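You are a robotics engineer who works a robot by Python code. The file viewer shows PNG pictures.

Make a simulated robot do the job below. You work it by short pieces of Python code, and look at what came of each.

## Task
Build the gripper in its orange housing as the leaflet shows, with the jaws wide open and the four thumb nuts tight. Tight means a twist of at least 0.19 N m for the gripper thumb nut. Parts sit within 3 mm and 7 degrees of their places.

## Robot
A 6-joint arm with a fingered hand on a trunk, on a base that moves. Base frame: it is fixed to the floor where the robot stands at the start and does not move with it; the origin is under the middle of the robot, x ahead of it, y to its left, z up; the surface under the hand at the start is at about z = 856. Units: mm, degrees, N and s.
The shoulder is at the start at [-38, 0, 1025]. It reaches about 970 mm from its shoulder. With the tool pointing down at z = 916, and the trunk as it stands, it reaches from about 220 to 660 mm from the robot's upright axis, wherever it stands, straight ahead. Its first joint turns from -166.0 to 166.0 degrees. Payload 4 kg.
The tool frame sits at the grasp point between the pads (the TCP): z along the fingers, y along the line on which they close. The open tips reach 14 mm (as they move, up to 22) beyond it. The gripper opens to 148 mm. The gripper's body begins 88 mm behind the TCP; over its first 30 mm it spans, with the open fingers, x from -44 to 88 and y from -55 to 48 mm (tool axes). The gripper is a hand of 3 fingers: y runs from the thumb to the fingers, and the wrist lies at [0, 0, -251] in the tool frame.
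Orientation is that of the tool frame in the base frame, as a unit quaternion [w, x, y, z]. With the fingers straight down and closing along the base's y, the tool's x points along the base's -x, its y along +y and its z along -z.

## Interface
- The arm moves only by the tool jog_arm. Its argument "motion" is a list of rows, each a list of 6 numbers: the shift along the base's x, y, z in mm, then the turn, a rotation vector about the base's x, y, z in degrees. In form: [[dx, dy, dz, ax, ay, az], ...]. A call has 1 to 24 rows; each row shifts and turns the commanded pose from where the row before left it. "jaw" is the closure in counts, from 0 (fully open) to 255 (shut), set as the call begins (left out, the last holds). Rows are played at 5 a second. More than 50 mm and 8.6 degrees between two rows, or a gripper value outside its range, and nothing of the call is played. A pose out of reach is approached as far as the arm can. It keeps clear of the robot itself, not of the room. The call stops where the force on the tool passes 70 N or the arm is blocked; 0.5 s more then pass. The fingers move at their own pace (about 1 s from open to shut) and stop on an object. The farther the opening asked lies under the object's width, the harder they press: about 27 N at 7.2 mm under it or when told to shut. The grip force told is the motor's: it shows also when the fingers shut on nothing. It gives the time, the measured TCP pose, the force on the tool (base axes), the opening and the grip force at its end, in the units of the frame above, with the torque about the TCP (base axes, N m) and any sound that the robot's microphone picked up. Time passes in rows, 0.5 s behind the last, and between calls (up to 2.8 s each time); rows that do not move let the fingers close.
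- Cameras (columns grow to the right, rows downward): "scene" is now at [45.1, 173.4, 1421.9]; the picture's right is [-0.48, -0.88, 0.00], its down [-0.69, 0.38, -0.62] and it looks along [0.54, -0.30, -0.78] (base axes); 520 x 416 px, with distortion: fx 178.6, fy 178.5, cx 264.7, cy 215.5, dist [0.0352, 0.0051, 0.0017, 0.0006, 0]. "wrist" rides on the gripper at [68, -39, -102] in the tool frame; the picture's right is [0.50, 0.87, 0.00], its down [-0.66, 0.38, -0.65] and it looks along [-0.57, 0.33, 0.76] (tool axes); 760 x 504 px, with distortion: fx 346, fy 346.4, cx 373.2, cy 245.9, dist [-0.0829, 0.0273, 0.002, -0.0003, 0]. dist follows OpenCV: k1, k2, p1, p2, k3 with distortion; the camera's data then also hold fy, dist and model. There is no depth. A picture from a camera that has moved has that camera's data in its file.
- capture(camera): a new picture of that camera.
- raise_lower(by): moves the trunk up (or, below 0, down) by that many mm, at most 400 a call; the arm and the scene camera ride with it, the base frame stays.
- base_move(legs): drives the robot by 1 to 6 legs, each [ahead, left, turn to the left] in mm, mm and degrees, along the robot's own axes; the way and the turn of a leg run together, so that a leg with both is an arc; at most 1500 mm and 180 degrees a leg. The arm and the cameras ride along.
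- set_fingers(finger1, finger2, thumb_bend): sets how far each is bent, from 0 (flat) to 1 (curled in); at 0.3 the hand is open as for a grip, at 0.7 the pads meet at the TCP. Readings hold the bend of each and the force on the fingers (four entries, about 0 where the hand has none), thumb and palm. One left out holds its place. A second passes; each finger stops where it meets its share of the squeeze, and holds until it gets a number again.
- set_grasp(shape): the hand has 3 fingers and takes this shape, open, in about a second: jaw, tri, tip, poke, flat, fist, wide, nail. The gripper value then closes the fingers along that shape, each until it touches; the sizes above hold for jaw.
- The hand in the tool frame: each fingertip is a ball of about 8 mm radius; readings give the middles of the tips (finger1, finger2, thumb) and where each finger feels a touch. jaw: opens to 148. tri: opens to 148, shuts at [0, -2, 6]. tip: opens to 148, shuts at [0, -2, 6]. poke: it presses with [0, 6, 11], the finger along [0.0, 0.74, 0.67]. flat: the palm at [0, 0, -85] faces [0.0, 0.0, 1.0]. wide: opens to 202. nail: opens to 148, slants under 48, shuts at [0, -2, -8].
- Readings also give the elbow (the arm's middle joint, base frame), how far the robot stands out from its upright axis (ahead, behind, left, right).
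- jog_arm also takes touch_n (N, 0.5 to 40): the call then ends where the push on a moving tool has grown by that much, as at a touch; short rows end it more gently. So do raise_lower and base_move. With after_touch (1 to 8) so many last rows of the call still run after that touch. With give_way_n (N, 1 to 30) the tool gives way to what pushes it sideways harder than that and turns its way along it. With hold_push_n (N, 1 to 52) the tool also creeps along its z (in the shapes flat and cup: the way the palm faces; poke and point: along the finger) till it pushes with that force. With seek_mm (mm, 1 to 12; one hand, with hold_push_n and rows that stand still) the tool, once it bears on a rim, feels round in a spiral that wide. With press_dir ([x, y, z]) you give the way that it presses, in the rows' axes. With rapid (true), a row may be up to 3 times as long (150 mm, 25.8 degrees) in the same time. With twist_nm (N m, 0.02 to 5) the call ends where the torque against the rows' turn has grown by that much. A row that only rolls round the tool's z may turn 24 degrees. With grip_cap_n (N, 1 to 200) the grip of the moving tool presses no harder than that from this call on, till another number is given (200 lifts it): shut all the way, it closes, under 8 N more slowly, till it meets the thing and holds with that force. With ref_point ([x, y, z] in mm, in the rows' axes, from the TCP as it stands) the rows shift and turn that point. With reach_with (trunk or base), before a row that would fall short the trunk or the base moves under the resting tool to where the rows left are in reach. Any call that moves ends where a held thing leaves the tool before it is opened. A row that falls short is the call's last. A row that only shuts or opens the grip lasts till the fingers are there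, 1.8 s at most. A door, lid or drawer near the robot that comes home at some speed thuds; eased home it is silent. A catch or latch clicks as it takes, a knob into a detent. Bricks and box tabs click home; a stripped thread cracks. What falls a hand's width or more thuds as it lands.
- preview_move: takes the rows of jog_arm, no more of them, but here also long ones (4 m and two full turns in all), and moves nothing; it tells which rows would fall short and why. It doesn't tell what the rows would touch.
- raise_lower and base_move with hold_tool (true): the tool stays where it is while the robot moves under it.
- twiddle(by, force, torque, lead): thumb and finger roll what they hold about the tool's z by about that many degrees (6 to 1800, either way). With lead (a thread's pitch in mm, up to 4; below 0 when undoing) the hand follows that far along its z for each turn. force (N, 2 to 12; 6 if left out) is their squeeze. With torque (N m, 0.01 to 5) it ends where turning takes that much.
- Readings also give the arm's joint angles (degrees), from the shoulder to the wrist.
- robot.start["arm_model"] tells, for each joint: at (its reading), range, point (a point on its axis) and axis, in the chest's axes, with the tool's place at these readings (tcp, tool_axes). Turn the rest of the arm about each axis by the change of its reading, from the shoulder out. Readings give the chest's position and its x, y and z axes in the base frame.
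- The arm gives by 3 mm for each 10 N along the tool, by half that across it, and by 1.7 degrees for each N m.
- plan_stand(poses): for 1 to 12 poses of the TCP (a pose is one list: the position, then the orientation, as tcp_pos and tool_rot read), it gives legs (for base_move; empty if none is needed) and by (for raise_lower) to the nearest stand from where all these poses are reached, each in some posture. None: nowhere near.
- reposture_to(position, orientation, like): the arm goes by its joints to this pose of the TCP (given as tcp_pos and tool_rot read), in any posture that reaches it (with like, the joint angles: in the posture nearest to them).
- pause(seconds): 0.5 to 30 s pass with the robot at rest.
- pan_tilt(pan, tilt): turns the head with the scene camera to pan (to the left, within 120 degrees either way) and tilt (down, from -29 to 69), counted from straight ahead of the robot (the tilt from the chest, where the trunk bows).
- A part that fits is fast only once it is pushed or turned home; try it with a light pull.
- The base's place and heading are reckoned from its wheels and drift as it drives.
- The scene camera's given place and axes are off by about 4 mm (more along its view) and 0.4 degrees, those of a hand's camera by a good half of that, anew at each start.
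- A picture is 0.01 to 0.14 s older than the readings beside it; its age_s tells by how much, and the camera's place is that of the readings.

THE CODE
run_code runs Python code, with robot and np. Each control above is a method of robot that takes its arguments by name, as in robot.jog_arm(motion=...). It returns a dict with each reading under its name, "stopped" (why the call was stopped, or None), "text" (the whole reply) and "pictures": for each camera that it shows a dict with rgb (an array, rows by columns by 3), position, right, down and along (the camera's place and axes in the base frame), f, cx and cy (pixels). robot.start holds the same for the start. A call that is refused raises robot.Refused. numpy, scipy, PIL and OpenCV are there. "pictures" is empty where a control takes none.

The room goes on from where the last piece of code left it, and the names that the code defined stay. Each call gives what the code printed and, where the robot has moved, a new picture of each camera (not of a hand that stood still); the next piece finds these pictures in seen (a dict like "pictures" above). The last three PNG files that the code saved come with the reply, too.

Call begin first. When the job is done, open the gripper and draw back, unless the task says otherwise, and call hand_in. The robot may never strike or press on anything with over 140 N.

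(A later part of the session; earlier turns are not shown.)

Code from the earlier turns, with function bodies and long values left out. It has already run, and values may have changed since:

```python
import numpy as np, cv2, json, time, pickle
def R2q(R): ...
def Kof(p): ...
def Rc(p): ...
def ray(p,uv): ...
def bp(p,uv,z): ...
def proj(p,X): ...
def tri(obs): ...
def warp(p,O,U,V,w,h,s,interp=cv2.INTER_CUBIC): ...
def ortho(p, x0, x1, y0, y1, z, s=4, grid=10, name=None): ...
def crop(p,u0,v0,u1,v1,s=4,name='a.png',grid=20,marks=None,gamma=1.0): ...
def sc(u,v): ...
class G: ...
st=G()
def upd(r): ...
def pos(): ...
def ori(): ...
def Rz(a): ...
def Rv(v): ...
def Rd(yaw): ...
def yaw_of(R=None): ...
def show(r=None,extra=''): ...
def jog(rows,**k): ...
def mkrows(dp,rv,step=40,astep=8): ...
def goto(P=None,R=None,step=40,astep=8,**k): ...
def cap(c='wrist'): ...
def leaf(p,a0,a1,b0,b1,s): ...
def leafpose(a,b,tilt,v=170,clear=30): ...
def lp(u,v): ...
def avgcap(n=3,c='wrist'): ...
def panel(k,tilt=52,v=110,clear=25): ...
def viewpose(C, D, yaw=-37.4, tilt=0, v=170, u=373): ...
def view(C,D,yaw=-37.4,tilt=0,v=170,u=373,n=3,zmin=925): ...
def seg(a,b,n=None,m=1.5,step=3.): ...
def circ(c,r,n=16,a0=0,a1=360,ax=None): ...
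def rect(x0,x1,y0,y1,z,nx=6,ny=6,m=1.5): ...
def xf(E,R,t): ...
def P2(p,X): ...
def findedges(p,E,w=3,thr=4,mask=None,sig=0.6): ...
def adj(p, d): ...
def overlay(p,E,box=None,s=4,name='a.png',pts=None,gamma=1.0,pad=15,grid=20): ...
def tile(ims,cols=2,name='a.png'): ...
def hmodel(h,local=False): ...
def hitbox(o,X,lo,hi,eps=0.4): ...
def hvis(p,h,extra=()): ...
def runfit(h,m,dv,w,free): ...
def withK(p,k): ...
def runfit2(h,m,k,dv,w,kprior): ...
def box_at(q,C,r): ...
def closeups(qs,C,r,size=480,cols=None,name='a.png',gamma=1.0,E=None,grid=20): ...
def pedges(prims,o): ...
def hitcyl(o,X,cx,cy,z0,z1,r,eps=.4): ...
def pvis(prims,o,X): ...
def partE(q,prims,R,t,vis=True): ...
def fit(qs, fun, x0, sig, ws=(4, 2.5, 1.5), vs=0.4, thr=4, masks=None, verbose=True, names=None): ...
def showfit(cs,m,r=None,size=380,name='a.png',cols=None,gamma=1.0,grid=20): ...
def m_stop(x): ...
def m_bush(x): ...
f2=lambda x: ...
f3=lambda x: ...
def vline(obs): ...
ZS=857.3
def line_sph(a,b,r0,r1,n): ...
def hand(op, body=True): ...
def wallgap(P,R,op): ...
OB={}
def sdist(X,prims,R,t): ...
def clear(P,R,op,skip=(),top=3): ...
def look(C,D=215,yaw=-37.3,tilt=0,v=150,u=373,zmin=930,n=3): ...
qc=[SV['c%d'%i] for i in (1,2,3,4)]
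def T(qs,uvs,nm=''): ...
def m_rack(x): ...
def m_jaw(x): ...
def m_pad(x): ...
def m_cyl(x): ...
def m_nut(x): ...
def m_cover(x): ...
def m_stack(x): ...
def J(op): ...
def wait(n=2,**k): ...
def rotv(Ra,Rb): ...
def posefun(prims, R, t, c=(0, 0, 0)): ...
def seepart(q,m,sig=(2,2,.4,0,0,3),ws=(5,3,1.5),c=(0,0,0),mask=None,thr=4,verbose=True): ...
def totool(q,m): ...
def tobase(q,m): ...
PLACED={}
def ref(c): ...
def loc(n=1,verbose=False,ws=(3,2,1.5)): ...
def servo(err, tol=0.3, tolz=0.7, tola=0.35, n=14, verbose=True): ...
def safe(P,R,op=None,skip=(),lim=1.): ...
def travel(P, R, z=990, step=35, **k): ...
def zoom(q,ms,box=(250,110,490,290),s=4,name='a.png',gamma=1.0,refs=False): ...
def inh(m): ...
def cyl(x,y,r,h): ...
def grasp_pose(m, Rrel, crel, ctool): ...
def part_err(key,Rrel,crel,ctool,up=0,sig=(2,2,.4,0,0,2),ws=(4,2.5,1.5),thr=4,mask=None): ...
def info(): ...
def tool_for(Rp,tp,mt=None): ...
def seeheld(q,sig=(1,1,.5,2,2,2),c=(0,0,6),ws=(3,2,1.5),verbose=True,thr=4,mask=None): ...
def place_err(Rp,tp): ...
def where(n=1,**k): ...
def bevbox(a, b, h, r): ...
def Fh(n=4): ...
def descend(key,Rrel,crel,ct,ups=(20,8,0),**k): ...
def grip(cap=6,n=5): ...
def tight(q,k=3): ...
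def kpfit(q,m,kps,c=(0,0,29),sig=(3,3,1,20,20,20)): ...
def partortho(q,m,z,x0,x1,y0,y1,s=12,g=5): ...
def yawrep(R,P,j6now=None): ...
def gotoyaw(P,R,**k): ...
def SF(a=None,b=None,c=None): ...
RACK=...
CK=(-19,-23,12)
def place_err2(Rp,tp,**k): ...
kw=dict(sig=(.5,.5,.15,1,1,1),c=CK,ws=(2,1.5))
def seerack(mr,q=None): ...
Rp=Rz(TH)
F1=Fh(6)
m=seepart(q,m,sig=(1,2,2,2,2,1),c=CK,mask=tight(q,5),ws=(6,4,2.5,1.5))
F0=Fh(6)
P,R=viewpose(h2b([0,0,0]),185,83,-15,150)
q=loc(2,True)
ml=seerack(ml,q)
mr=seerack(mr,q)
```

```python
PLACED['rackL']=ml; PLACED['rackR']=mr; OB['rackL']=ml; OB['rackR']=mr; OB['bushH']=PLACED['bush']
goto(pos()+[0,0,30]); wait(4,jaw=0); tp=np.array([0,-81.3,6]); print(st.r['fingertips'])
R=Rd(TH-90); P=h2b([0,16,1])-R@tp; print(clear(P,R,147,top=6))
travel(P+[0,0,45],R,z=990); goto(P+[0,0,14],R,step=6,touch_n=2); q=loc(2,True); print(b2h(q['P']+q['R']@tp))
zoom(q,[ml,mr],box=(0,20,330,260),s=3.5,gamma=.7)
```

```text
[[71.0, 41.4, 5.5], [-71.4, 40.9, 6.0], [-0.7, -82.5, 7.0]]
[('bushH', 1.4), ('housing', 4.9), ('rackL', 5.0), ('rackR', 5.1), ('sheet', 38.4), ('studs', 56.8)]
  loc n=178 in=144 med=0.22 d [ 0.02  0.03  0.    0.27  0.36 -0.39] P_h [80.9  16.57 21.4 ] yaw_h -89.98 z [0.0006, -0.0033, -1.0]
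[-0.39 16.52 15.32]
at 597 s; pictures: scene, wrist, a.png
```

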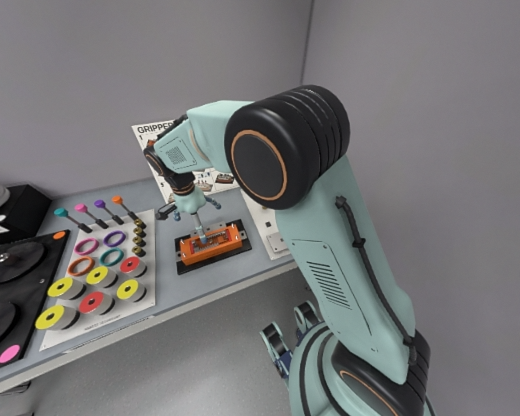

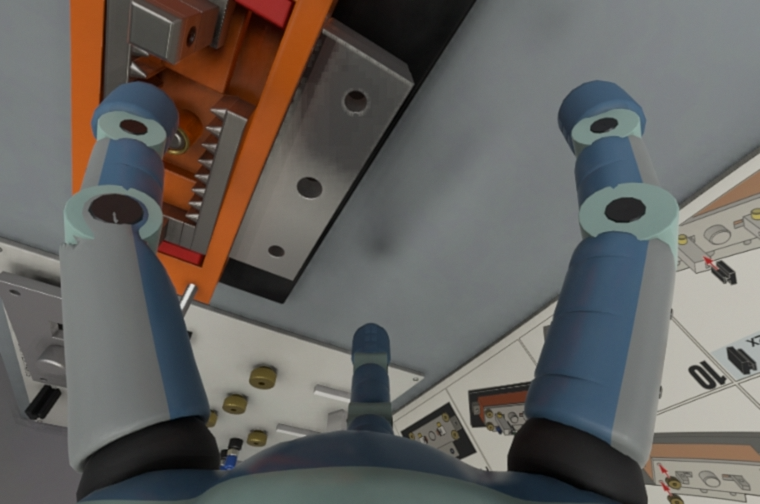

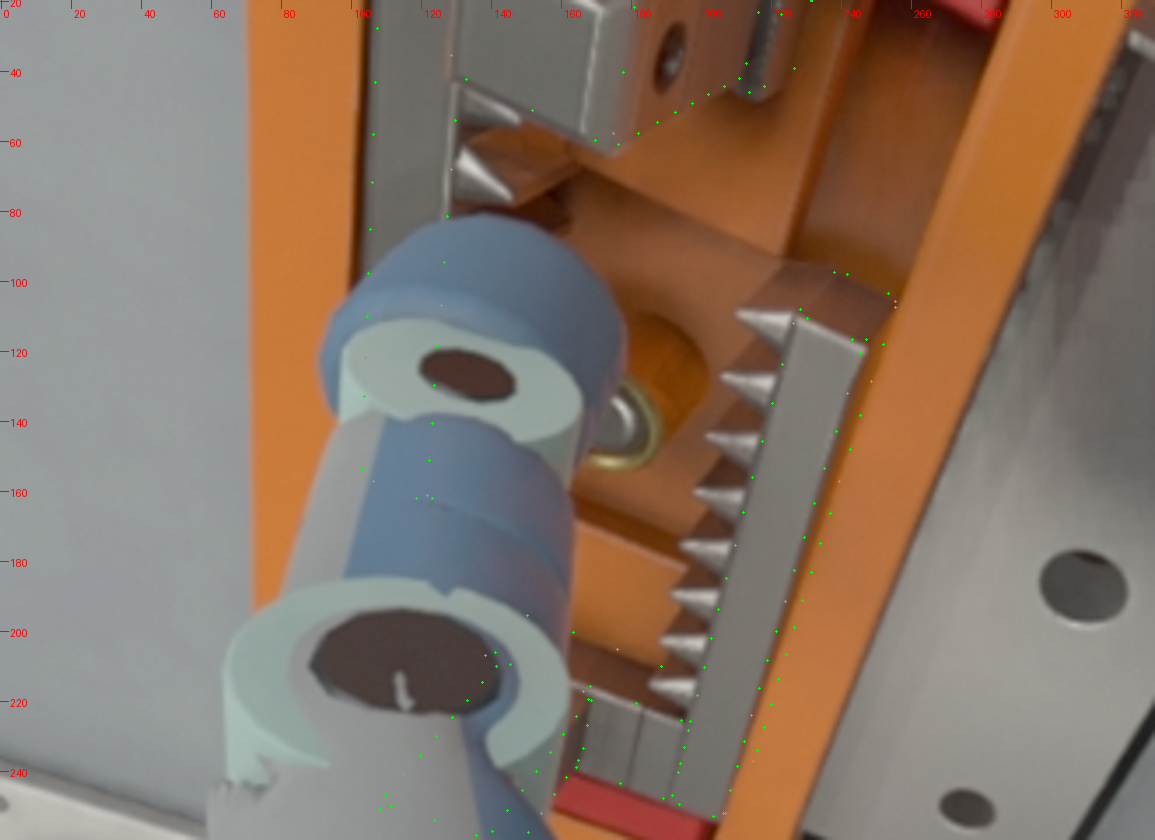

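```python
def tip_err(X,R):
    def err():
        q=loc(); st.q=q; return h2b(X)-(q['P']+q['R']@tp),rotv(R,q['R'])
    return err
def straighten(sg):
    X=np.array([1.5 if sg>0 else 1.5,15.8*sg,0.5])
    servo(tip_err(X+[0,0,12],R),tol=.5,tolz=1,tola=.6)
    r=jog([[0,0,-1.5]]*8,touch_n=1.5); show()
    assert not r['stopped']
    for i in range(12):
        jog([RH@np.array([.8*sg,0,0])]); wait(1); q=loc(); f=st.r['finger forces'][4]; F=Fh(2)
        print(b2h(q['P']+q['R']@tp),f,F)
        if f>2 or abs(F[0])>2: break
    jog([RH@np.array([-1.5*sg,0,0])]); jog([[0,0,4]]*4)
straighten(1)
jog([RH@np.array([0,-8,0])]*4); straighten(-1)
jog([[0,0,10]]*4); P,R=viewpose(h2b([0,0,0]),185,-97,-15,150); goto(P,R); wait(3,jaw=J(90)); q=loc(2,True); ml=seerack(ml,q); mr=seerack(mr,q); print(inh(ml),inh(mr))
tile([partortho(q,(None,RH,OH),-1,-32,32,-72,72,s=10)],1)
```

```text
servo [2.03, 0.49] left [-0.43  0.24 -0.4   0.2   0.07 -0.01]
 t=600 P [484.7, 189.1, 908.4] yaw -97.3 z [0.001, -0.004, -1.0] F [-0.3, -0.1, -0.2] T [0.0, 0.06, -0.01] op 148.0 gf 0.1 ff [0.0, 0.1, 0.0, 0.0, 0.1, 0.0]  
[ 3.02 14.97  0.05] 0.0 [ 0.23 -0.48  0.11]
[ 4.22 15.03  0.11] 0.0 [ 0.27 -0.17  0.09]
[ 4.22 15.07  0.1 ] 0.1 [-0.13  0.32  0.24]
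[ 5.5  15.59  0.07] 0.2 [ 0.25 -0.04  0.06]
[ 5.49 15.59  0.12] 0.2 [-0.22 -0.11  0.3 ]
[ 6.83 15.19  0.16] 0.3 [-0.7  -0.18 -0.1 ]
[ 6.87 15.11  0.23] 0.1 [-0.27  0.19 -0.16]
[ 7.97 15.61  0.04] 0.7 [-1.03  0.22 -0.12]
[ 8.81 16.1   1.34] 1.5 [-1.05 -0.05  0.21]
[ 9.03 15.81  1.53] 2.3 [-2.31 -0.08  0.11]
  servo [7.19, 0.81, 0.69, 0.42] left [-0.3  -0.3   0.29  0.22  0.15 -0.05]
 t=619 P [481.0, 157.3, 909.1] yaw -97.2 z [0.003, -0.003, -1.0] F [-0.1, 0.2, -0.4] T [-0.01, -0.01, 0.0] op 146.9 gf 0.1 ff [0.0, 0.0, 0.0, 0.1, 0.0, 0.0]  
[  1.27 -16.65   0.4 ] 0.1 [-0.44 -0.39  0.45]
[  0.32 -16.34   0.32] 0.0 [-0.63 -0.11 -0.33]
[ -0.62 -16.01   0.28] 0.0 [-0.05 -0.02 -0.14]
[ -1.56 -15.61   0.26] 0.1 [0.04 0.16 0.26]
[ -1.56 -15.62   0.26] 0.1 [-0.31 -0.05  0.19]
[ -2.82 -16.1    0.31] 0.0 [ 0.22 -0.11 -0.18]
[ -3.74 -15.78   0.34] 0.1 [ 0.39  0.   -0.01]
[ -4.63 -15.44   0.22] 0.3 [ 0.02 -0.04 -0.42]
[ -4.61 -15.43   0.25] 0.2 [ 0.25 -0.21 -0.34]
[ -5.53 -15.81   0.57] 1.7 [1.89 0.11 0.66]
[ -5.56 -15.64   0.16] 3.8 [ 3.96 -0.01  0.3 ]
  loc n=223 in=208 med=0.13 d [ 0.    0.02  0.03 -0.14  0.22 -0.29] P_h [  8.91 -13.63  62.67] yaw_h -89.88 z [-0.0996, 0.2401, -0.9656]
h [ -0.01  47.6  -15.65] yaw 0.48 tilt [0. 0.] h [  0.19 -47.64 -15.41] yaw -180.00 tilt [0. 0.]
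at 639 s; pictures: scene, wrist, a.png
```

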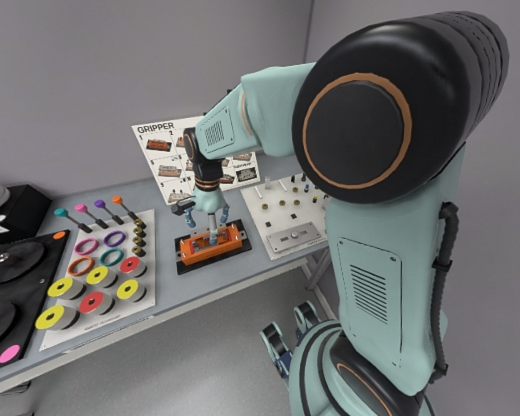

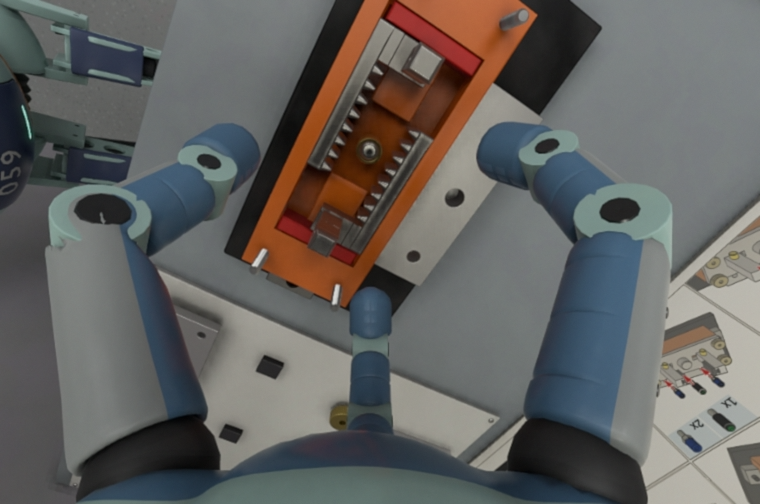

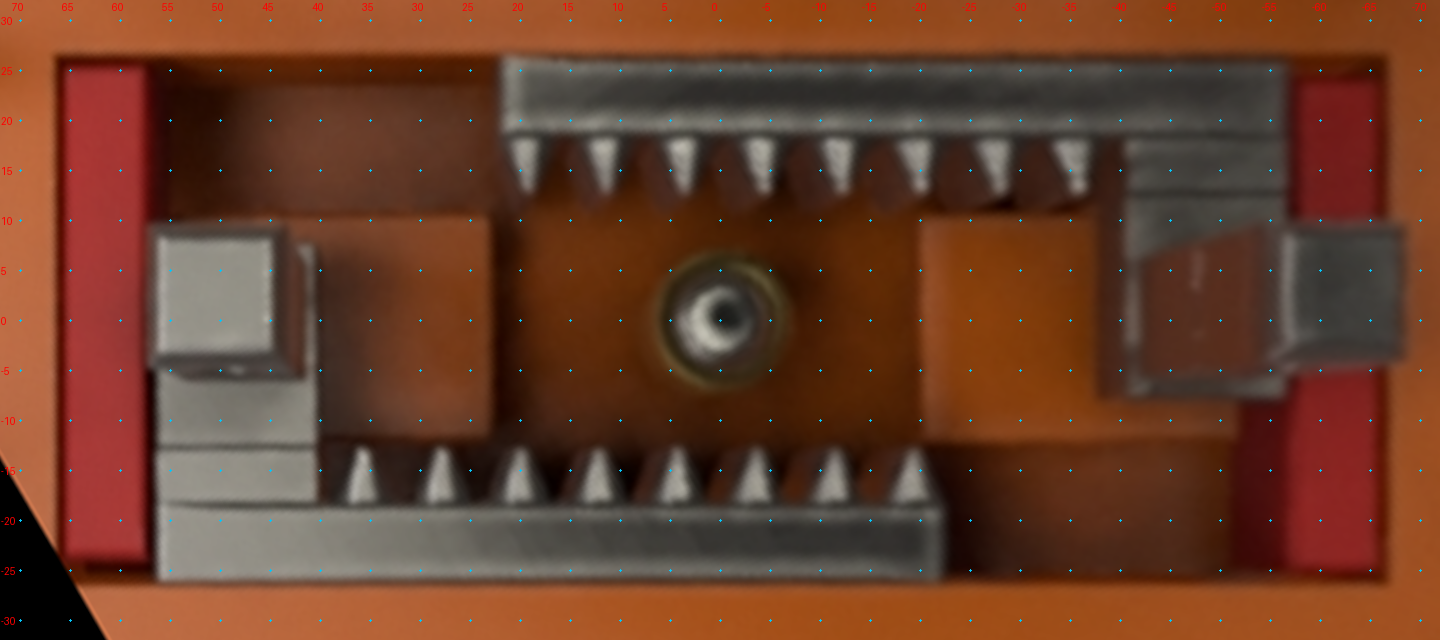

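```python
PLACED['rackL']=ml; PLACED['rackR']=mr; OB['rackL']=ml; OB['rackR']=mr
def m_pin0(x): return [('c',0,0,0,x[5],x[3],(0,24,0)),('e',circ([0,0,x[5]],x[4],24))],np.eye(3),x[:3]
xg,cg=fit(qc,m_pin0,[300.8,-253.6,ZS,11.3,7.6,14],[1,1,0,1,1,1],ws=(2,1.5))
tile([partortho(c,(None,RH,xg[:3]),13.6,-22,22,-22,22,s=9) for c in cg],4)
```

```text
fit  [ 300.99 -253.37  857.3    11.34    7.83   14.25] +- [0.21 0.22 0.   0.05 0.04 0.5 ] n=158 in=111 med=0.23
at 639 s; pictures: a.png
```

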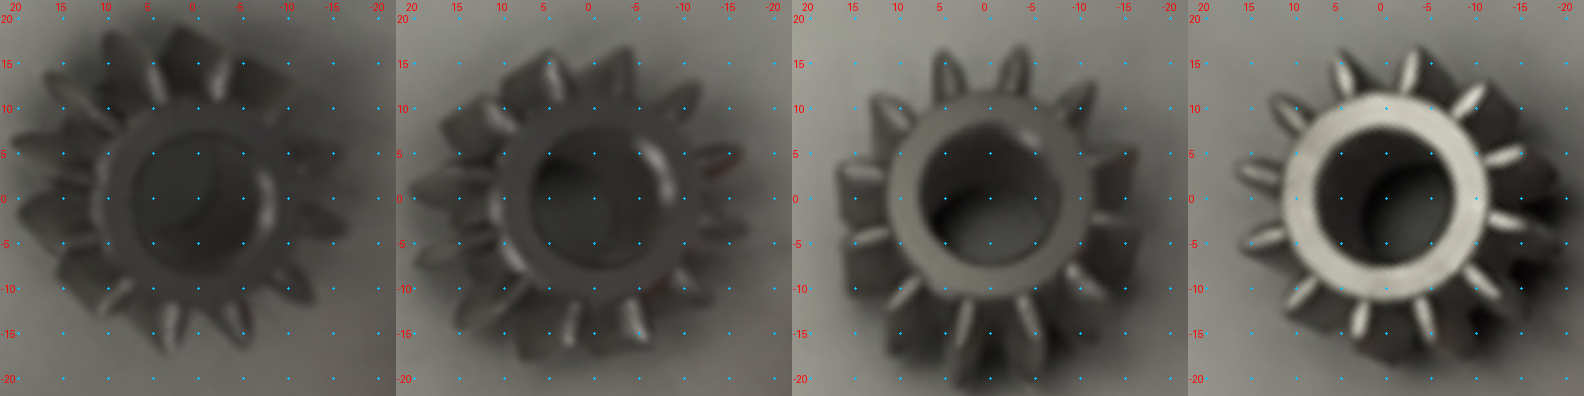

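```python
PIN=[('c',0,0,0,14.1,11.3,(0,24,0)),('e',circ([0,0,14.1],7.8,24)),('C',0,0,0,12,14.5)]
mp=(PIN,Rz(TH+18.5),np.array([301,-253.4,ZS])); OB['pinion']=mp
def teethE(m):
    return xf(np.vstack([seg(Rz(a)@np.array([12.,0,14]),Rz(a)@np.array([16.8,0,14]),3,.2) for a in range(0,360,30)]),m[1],m[2])
for a in range(-225,76,30):
    P,R=grasp_pose(mp,Rd(a),[0,0,12.3],[0,0,6]); print(a,round(yaw_of(R)),clear(P,R,42,skip=('pinion','sheet')))
for a in range(-135,-14,30):
    P,R=grasp_pose((None,Rz(TH-1.3),h2b([0,0,-5])),Rd(a),[0,0,12.3],[0,0,6]); print('place',a,clear(P,R,36,skip=('bushH',)))
```

```text
-225 146 [('jawB', 8.1), ('padB', 18.2), ('cover', 30.2)]
-195 176 [('jawB', -17.4), ('cover', 25.6), ('padB', 26.6)]
-165 -154 [('jawB', 0.3), ('padB', 5.1), ('pin1', 29.6)]
-135 -124 [('padB', -2.3), ('jawB', 24.7), ('wall', 40.4)]
-105 -94 [('jawB', 8.1), ('padB', 18.2), ('cover', 30.2)]
-75 -64 [('jawB', -17.4), ('cover', 25.6), ('padB', 26.6)]
-45 -34 [('jawB', 0.3), ('padB', 5.1), ('pin1', 29.6)]
-15 -4 [('padB', -2.3), ('jawB', 24.7), ('wall', 30.5)]
15 26 [('wall', 7.4), ('jawB', 8.1), ('padB', 18.2)]
45 56 [('jawB', -17.4), ('wall', 2.8), ('cover', 25.6)]
75 86 [('jawB', 0.3), ('padB', 5.1), ('wall', 11.3)]
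place -135 [('rackR', -4.3), ('housing', -0.6), ('rackL', 0.4)]
place -105 [('rackR', -6.5), ('housing', -0.6), ('rackL', 0.3)]
place -75 [('rackL', -4.5), ('housing', -0.6), ('rackR', 0.2)]
place -45 [('rackL', -6.3), ('housing', -0.6), ('rackR', 0.1)]
place -15 [('rackR', -4.3), ('housing', -0.6), ('rackL', 0.4)]
at 639 s; pictures: none, as the robot has not moved
```

```python
for a in (-120,-90):
    P,R=grasp_pose(mp,Rd(a),[0,0,12.3],[0,0,6]); print(a,round(yaw_of(R)),clear(P,R,44,skip=('pinion','sheet')))
P,R=grasp_pose((None,Rz(TH-1.3),h2b([0,0,-4])),Rd(-90),[0,0,12.3],[0,0,6]); print('place',clear(P,R,35,skip=('bushH',)),clear(P,R,42,skip=('bushH',)))
Rrel=Rd(-120); crel=[0,0,12.3]; ct=[0,0,6]
P,R=grasp_pose(mp,Rrel,crel,ct); wait(2,jaw=J(44)); travel(P+[0,0,50],R,z=990); goto(P+[0,0,22],R,step=6,touch_n=2); wait(1)
q=snap(3); m=seepart(q,mp,sig=(2,2,.3,0,0,0),thr=3)
overlay(q,np.vstack([partE(q,*m,vis=False),teethE(m)]),box=(315,130,425,240),s=8,gamma=.6)
```

```text
-120 -109 [('padB', 6.9), ('jawB', 22.5), ('cover', 37.0)]
-90 -79 [('jawB', -6.3), ('cover', 25.8), ('padB', 28.7)]
place [('housing', 0.3), ('rackL', 1.3), ('rackR', 2.8)] [('housing', 0.3), ('rackL', 1.9), ('rackR', 2.3)]
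  fit  [-1.25 -0.64  0.28  0.    0.    0.  ] +- [0.11 0.17 0.28 0.   0.   0.  ] n=31 in=21 med=0.29
at 648 s; pictures: scene, wrist, a.png
```

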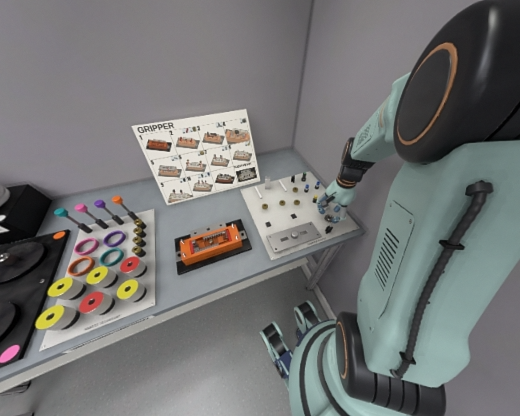

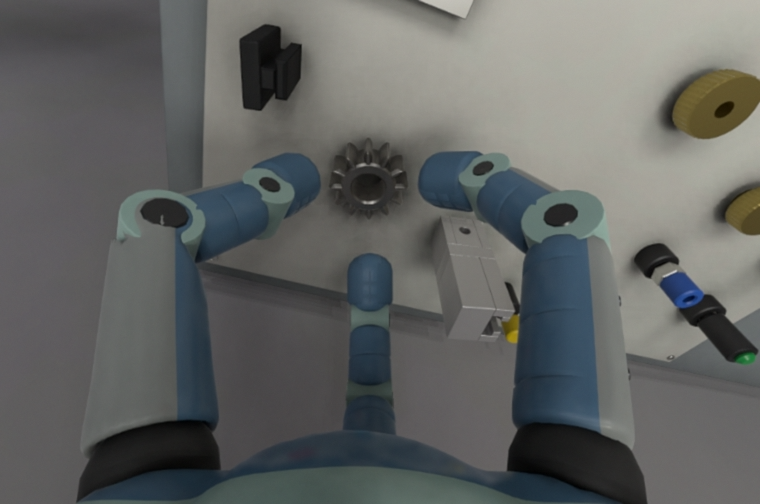

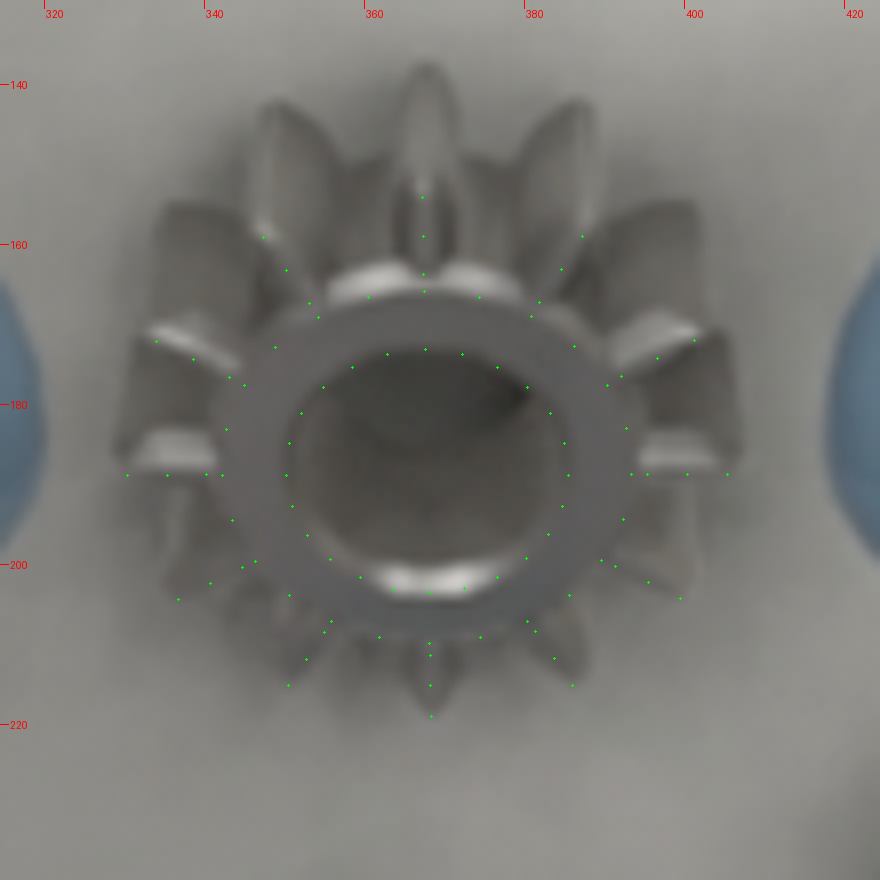

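```python
OB['pinion']=(PIN,mp[1],np.r_[m[2][:2],ZS])
descend('pinion',Rrel,crel,ct,ups=(14,6,0),sig=(2,2,.3,0,0,0),thr=3); m0=st.m; q0=st.q; print(totool(st.q,m0)[2]); F0=Fh(4)
grip(4.5)
q=snap(3); m=seepart(q,m0,sig=(2,2,.2,0,0,0),thr=3,mask=tight(q,5)); mt=totool(q,m); print(mt[2])
st.held=mt; OB.pop('pinion')
jog([[0,0,1.5]]*4); show(); print('weight',Fh(8)-F0); info()
q2=snap(3); m2=seeheld(q2,sig=(1,1,.2,1,1,0),thr=3,mask=tight(q2,5)); print(st.held[2],inh(m2))
tile([overlay(qq,np.vstack([partE(qq,*mm,vis=False),teethE(mm)]),box=(315,160,425,265),s=6,gamma=.6,name=None) for qq,mm in ((q,m),(q2,m2))])
```

```text
servo [1.88, 0.79, 0.82, 0.75, 1.05, 1.58, 1.08, 1.0, 0.45, 0.31, 0.62] left [ 0.2  -0.58 -0.7   0.12 -0.07 -0.05]
[-0.45  0.38 19.  ]
 t=658 P [300.4, -253.4, 876.2] yaw -108.8 z [-0.001, 0.002, -1.0] F [0.1, -0.6, 0.7] T [0.01, 0.01, -0.04] op 31.9 gf 4.4 ff [3.8, 4.2, 0.0, 0.0, 4.1, 0.0]  
   tips [[21.4, 12.4, 6.2], [-21.1, 12.2, 5.4], [0.1, -23.3, 6.2]] touch [[16.3, 9.4, 6.5], [-14.7, 9.2, 6.4], [0.1, -17.2, 6.3]] op 31.9 gf 4.4 ff [3.8, 4.2, 0.0, 0.0, 4.1, 0.0] F [0.08, 0.11, -0.07]
  fit  [0.08 0.38 0.06 0.   0.   0.  ] +- [0.09 0.14 0.2  0.   0.   0.  ] n=28 in=15 med=0.46
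[-0.1   0.34 18.73]
 t=659 P [299.0, -253.6, 882.6] yaw -108.8 z [0.0, 0.0, -1.0] F [0.1, -0.2, -0.5] T [0.0, -0.04, 0.0] op 31.9 gf 4.3 ff [3.7, 4.2, 0.1, 0.0, 4.1, 0.0]  
weight [ 0.06  0.17 -0.53]
   tips [[21.4, 12.4, 6.2], [-21.1, 12.2, 5.4], [0.1, -23.3, 6.2]] touch [[15.8, 8.8, 7.3], [-15.4, 9.0, 5.6], [-0.8, -16.7, 6.0]] op 31.9 gf 4.8 ff [3.9, 4.2, 0.0, 0.0, 4.0, 0.0] F [-0.04, 0.09, -0.59]
  fit  [ 0.25 -0.03  0.06 -1.   -0.46  0.  ] +- [0.12 0.19 0.19 0.55 0.7  0.  ] n=31 in=20 med=0.27
[-0.14  0.67 18.66] h [ -44.68 -448.18  -38.63] yaw 18.48 tilt [-0.53  0.97]
at 661 s; pictures: scene, wrist, a.png
```

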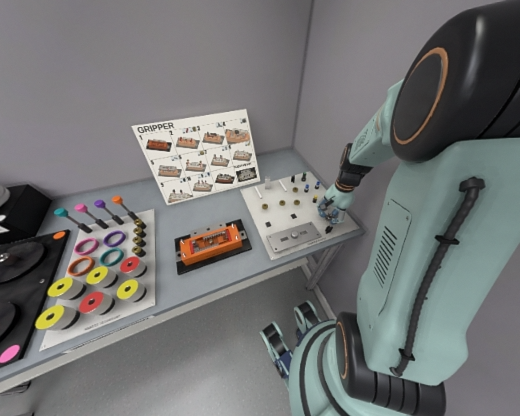

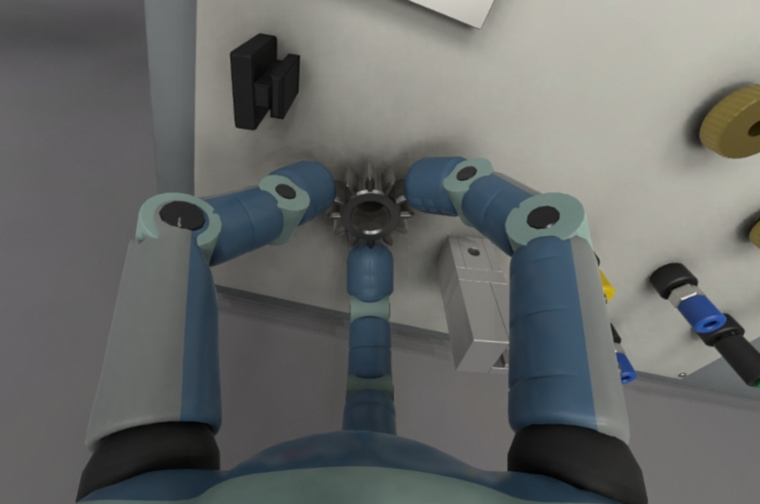

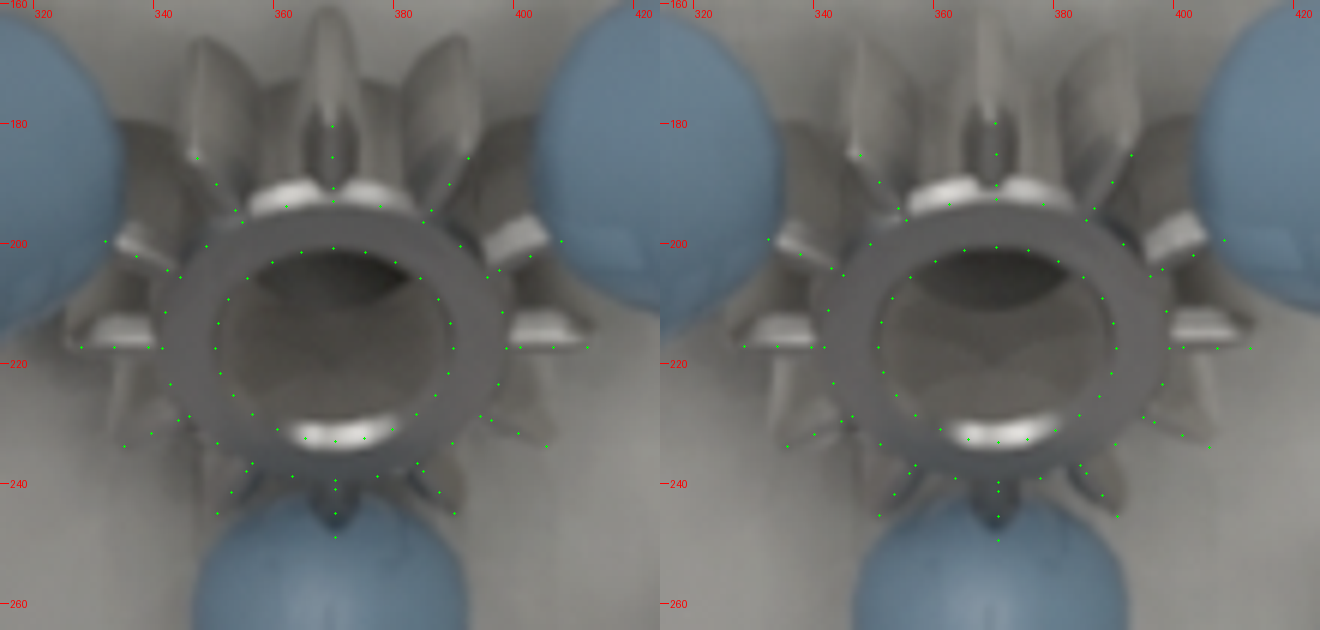

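```python
st.held=(PIN,Rd(-120).T,np.array([-.1,.3,18.8]))
jog([[0,0,5]]*2); Rp=Rz(TH+28.7)
P,R=tool_for(Rp,h2b([0,0,35])); travel(P,R,z=990,step=25); 
q=loc(2,True); bb=seepart(q,([('e',circ([0,0,13.8],7,24))],np.eye(3),h2b([0,0,-15.6])),sig=(1,1,0,0,0,0),mask=tight(q,5),ws=(2,1.5)); print(inh(bb))
P,R=tool_for(Rp,h2b([0,0,3])); goto(P,R,step=4,touch_n=2); show()
e=servo(place_err(Rp,h2b([0,0,1.3])),tol=.25,tolz=.7); q=loc(3); m=tobase(q,st.held)
z1=overlay(q,np.vstack([partE(q,*m,vis=False),teethE(m)]),box=(305,140,435,275),s=5,gamma=.7,name=None)
F1=Fh(4); r=jog([[0,0,-.8]]*7,touch_n=1.5); show(); print(Fh(4)-F1); info(); q=loc(3); m=tobase(q,st.held); print(inh(m))
tile([z1,overlay(q,np.vstack([partE(q,*m,vis=False),teethE(m)]),box=(305,140,435,275),s=5,gamma=.7,name=None)])
```

```text
loc n=135 in=102 med=0.17 d [-0.03  0.06  0.05  0.33 -0.19 -0.34] P_h [-0.59 -2.86 52.99] yaw_h -91.36 z [-0.0002, -0.0049, -1.0]
  fit  [ 0.1  -0.39  0.    0.    0.    0.  ] +- [0.08 0.09 0.   0.   0.   0.  ] n=20 in=15 med=0.20
h [  0.15  -0.37 -15.6 ] yaw 7.34 tilt [0. 0.]
 t=670 P [400.6, 184.2, 923.5] yaw -98.2 z [0.0, 0.003, -1.0] F [0.1, 0.2, -1.3] T [0.0, 0.01, -0.01] op 32.4 gf 4.2 ff [3.4, 3.5, 0.0, 0.0, 3.5, 0.1]  
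  servo [1.26, 1.06, 0.54, 0.51, 0.42, 0.21, 0.18, 0.11, 0.11] left [ 0.11  0.03 -0.72 -0.04  0.15  0.01]
 t=676 P [401.3, 184.7, 923.7] yaw -98.7 z [0.003, 0.003, -1.0] F [0.6, 0.0, 2.2] T [0.01, 0.01, 0.0] op 26.4 gf 4.6 ff [3.3, 2.6, 0.0, 0.0, 1.3, 0.0] STOP:stopped in row 2: the force on the tool changed by as much as was asked; the commanded pose now lies on the row's line, as far along as the tool got 
[ 0.13 -0.68 -3.37]
   tips [[17.5, 9.1, 5.1], [-15.5, 8.4, 4.7], [-0.4, -16.6, 3.7]] touch [[14.4, 8.8, 14.8], [-9.8, 7.0, 6.5], [-2.9, -15.2, 10.1]] op 26.4 gf 4.5 ff [4.0, 2.0, 0.0, 0.1, 0.7, 0.0] F [1.28, 0.83, 1.43]
h [-0.05 -0.58  2.69] yaw 28.69 tilt [-0.22 -0.17]
at 677 s; pictures: scene, wrist, a.png
```

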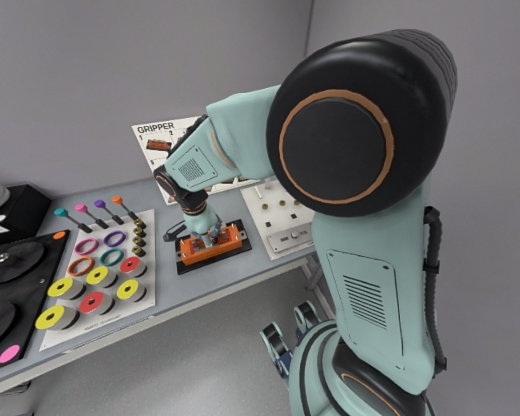

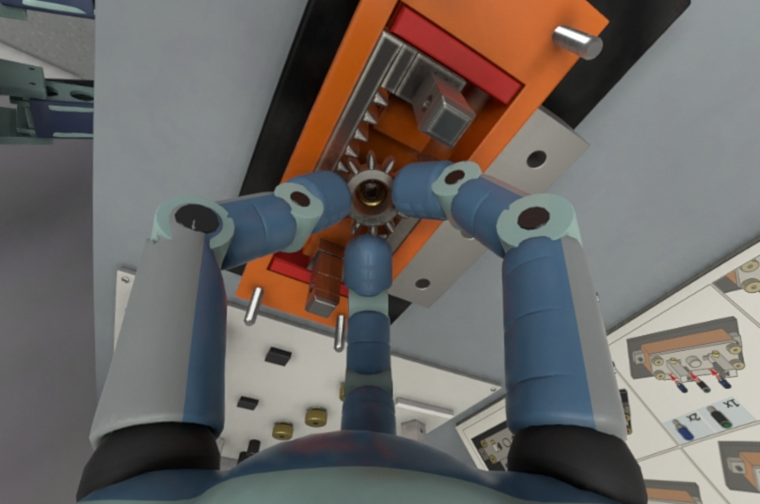

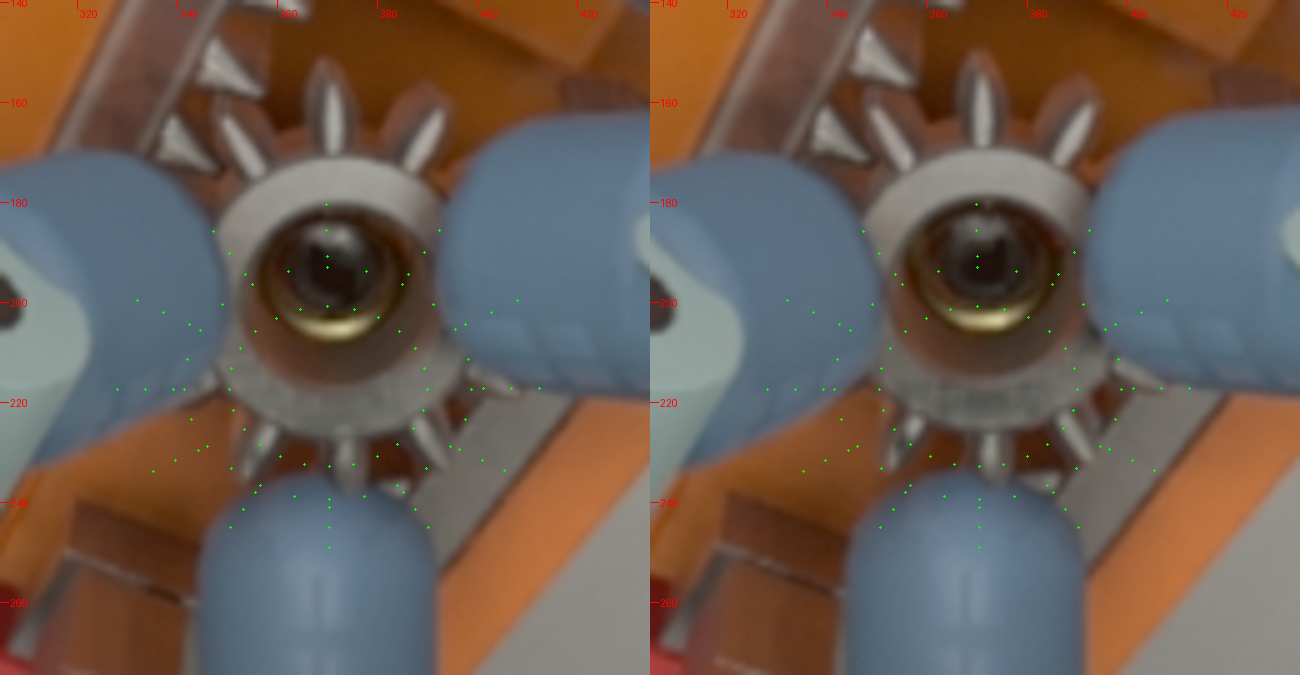

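```python
jog([[0,0,1]]*3,jaw=J(36)); st.held=None; wait(2); jog([[0,0,6]]*6); wait(3,jaw=J(90))
qq=[]
for yaw,t in ((-97,-10),(-37,0),(-200,0)):
    P,R=viewpose(h2b([0,0,0]),178,yaw,t,150); gotoyaw(P,R); wait(1); qq.append(loc(3,True))
closeups(qq,h2b([0,0,0]),30,500,gamma=.7,grid=10)
print(inh(seerack(ml,qq[0])),inh(seerack(mr,qq[0])))
```

```text
loc n=214 in=197 med=0.12 d [-0.02 -0.   -0.03 -0.43 -0.33  0.95] P_h [  7.25 -12.37  57.87] yaw_h -89.82 z [-0.0686, 0.1664, -0.9837]
  loc n=235 in=196 med=0.15 d [-0.01 -0.03 -0.07 -0.57  0.64  0.02] P_h [ 3.69 -0.55 58.6 ] yaw_h -29.54 z [0.0069, -0.0034, -1.0]
  loc n=189 in=143 med=0.17 d [-0.03  0.08 -0.05 -0.38 -0.41 -0.57] P_h [-3.65 -0.99 59.2 ] yaw_h 167.52 z [0.001, -0.002, -1.0]
h [  0.14  47.64 -15.67] yaw 0.37 tilt [0. 0.] h [  0.23 -47.49 -15.43] yaw -179.87 tilt [0. 0.]
at 690 s; pictures: scene, wrist, a.png
```

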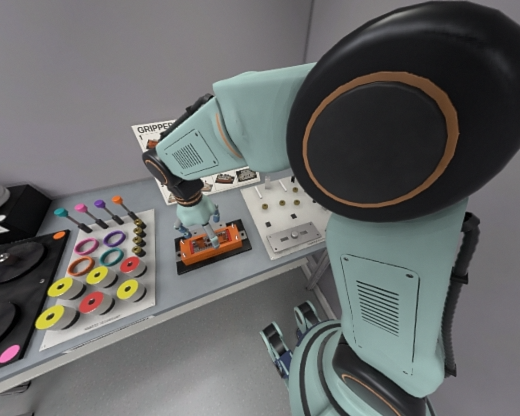

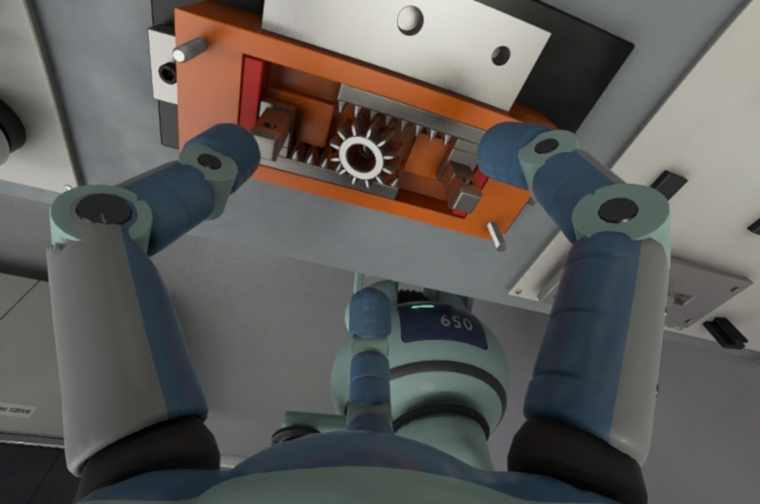

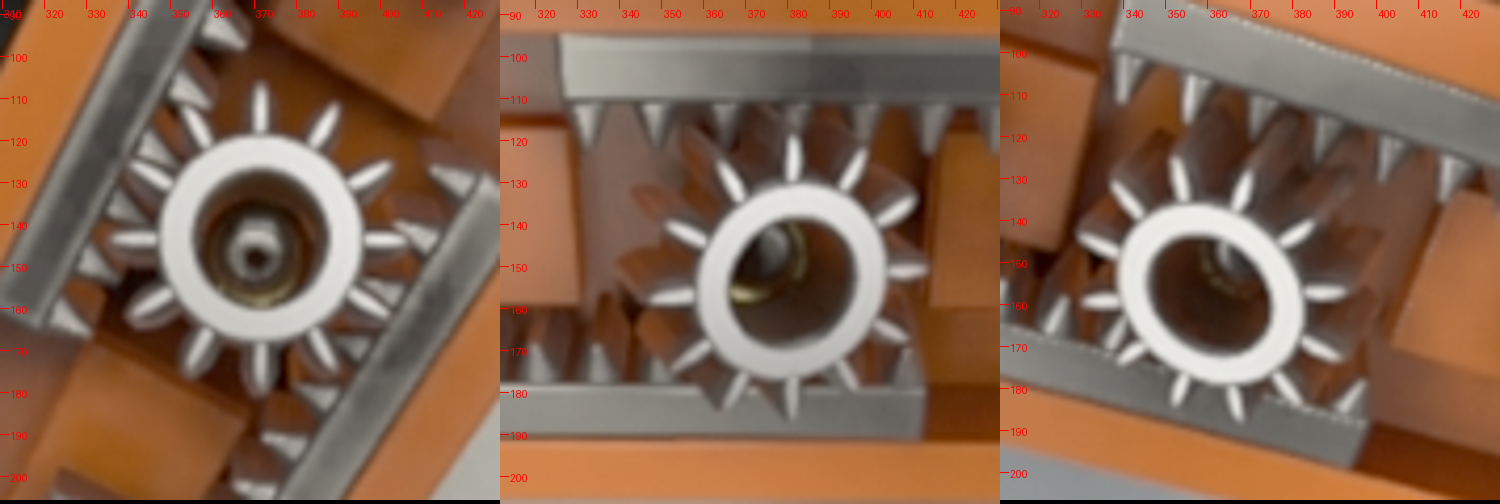

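```python
c=T(qq,[(371.5,143.5),(379,153.5),(362.5,158)],'top centre')
Ri=Rv(RH@np.array([-20,-8,0]))@Rz(TH+28.7); f=posefun(PIN[:2],Ri,c-Ri@np.array([0,0,14.1]),c=(0,0,14.1))
x,cs=fit(qq,f,np.zeros(6),[1,1,1,6,6,0],vs=.1,masks=[tight(q,5) for q in qq],ws=(3,2,1.5)); mp=f(x); print(inh(mp)); print('top',b2h(mp[2]+mp[1]@np.array([0,0,14.1])))
closeups(cs,h2b([0,0,0]),30,500,gamma=.7,grid=10,E=[np.vstack([partE(c,*mp,vis=False),teethE(mp)]) for c in cs])
```

```text
top centre [399.88 188.87 912.82] h [-1.72  3.72 10.13] z 55.5 [1.1 0.5 0.6]
  fit  [ 0.06  0.83  0.92  1.08 -0.43  0.  ] +- [0.07 0.07 0.16 0.58 0.49 0.  ] n=144 in=133 med=0.15
h [ 0.22  0.   -2.15] yaw 28.57 tilt [-8.08 18.48]
top [-1.77  4.55 11.05]
at 690 s; pictures: a.png
```

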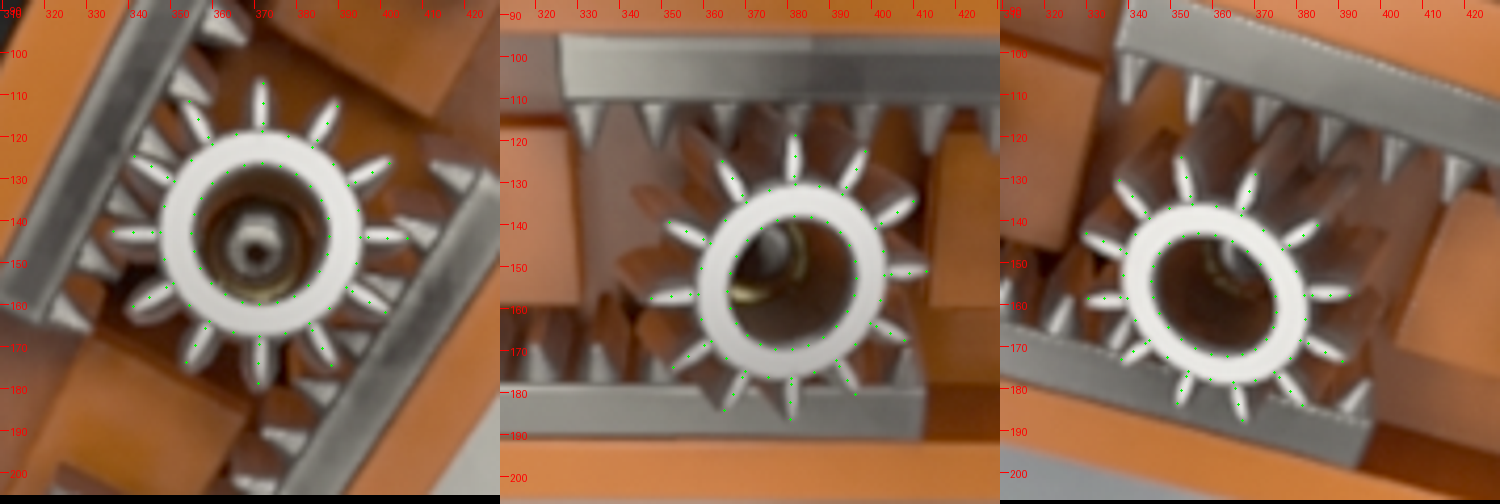

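```python
R=Rd(TH-90); gotoyaw(h2b([0,0,60]),R); wait(5,jaw=J(4)); print(st.r['fingertips'])
def pos_err(X,R):
    def err():
        q=loc(); st.q=q; return h2b(X)-q['P'],rotv(R,q['R'])
    return err
goto(h2b([0,0,34]),R,step=5,touch_n=2); servo(pos_err([0,0.5,32],R),tol=.5,tolz=1,tola=.6)
F1=Fh(4); ims=[]
for i in range(22):
    r=jog([[0,0,-1]]); F=Fh(2)-F1; q=loc(); z=b2h(q['P']); print(z,F,st.r['finger forces'])
    if i%4==3: ims.append(crop(q,320,140,420,260,3,None,gamma=.7))
    if F[2]>5 or z[2]<12.5: break
ims.append(crop(q,320,140,420,260,3,None,gamma=.7)); tile(ims,len(ims))
```

```text
[[8.0, 5.3, 5.9], [-9.2, 4.9, 5.5], [-0.2, -10.1, 6.3]]
  servo [1.71, 0.58, 0.54, 0.55, 0.48] left [-0.47  0.1  -0.6  -0.09 -0.1  -0.07]
[ 0.48  0.47 31.62] [-0.19 -0.47 -0.03] [0.0, 0.0, 0.0, 0.1, 0.1, 0.0]
[ 0.15 -0.47 30.64] [-0.3  -0.36 -0.02] [0.0, 0.1, 0.0, 0.0, 0.0, 0.0]
[ 0.17 -0.46 29.84] [-0.45  0.26  1.02] [0.1, 0.4, 0.0, 0.0, 0.0, 0.0]
[ 0.13 -0.34 29.01] [-0.51  0.16  2.09] [0.1, 0.6, 0.0, 0.0, 0.0, 0.0]
[ 0.18 -0.41 27.31] [-0.23 -0.34 -0.13] [0.1, 0.1, 0.0, 0.1, 0.0, 0.0]
[ 0.58  0.54 26.28] [-0.14 -0.13 -0.11] [0.0, 0.1, 0.1, 0.1, 0.0, 0.0]
[ 0.15 -0.47 25.34] [-0.3   0.12  0.31] [0.0, 0.1, 0.1, 0.0, 0.0, 0.1]
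[-0.35  0.28 24.01] [-0.29  0.02  0.22] [0.0, 0.0, 0.1, 0.1, 0.1, 0.1]
[-0.37  0.27 24.02] [-0.02 -0.25 -0.17] [0.0, 0.0, 0.0, 0.0, 0.0, 0.1]
[ 0.09  0.02 22.35] [-0.7   0.09 -0.28] [0.0, 0.1, 0.1, 0.0, 0.1, 0.0]
[ 0.11  0.01 21.4 ] [ 0.05 -0.23 -0.07] [0.0, 0.0, 0.0, 0.0, 0.0, 0.0]
[ 0.13  0.02 20.34] [-0.48 -0.29 -0.06] [0.0, 0.0, 0.0, 0.1, 0.0, 0.1]
[ 0.15  0.   19.33] [-0.31 -0.1   0.31] [0.0, 0.0, 0.1, 0.1, 0.0, 0.0]
[ 0.53  0.97 18.34] [-0.45 -0.36  0.24] [0.0, 0.0, 0.0, 0.0, 0.0, 0.0]
[ 0.17 -0.03 17.38] [-0.56 -0.23 -0.23] [0.1, 0.0, 0.0, 0.0, 0.0, 0.0]
[ 0.2  -0.01 16.31] [ 0.   -0.39  0.26] [0.0, 0.0, 0.0, 0.0, 0.1, 0.1]
[ 0.22 -0.02 15.32] [-0.54 -0.35 -0.17] [0.1, 0.1, 0.0, 0.1, 0.0, 0.0]
[ 0.22 -0.01 14.84] [-0.36 -0.1   0.51] [0.0, 0.0, 0.1, 0.1, 0.0, 0.1]
[ 0.23 -0.07 14.29] [-0.26 -0.43  1.14] [0.0, 0.9, 0.1, 0.1, 0.0, 0.0]
[ 0.17 -0.24 13.95] [-0.28 -0.5   4.89] [0.2, 1.8, 0.1, 0.1, 2.4, 0.0]
[ 0.17 -0.11 13.66] [-0.02 -0.27  4.74] [3.5, 0.7, 0.1, 0.1, 0.6, 0.1]
[ 0.15 -0.39 13.77] [ 0.06 -1.5  10.07] [1.3, 5.6, 0.0, 0.1, 4.1, 0.0]
at 723 s; pictures: scene, wrist, a.png
```

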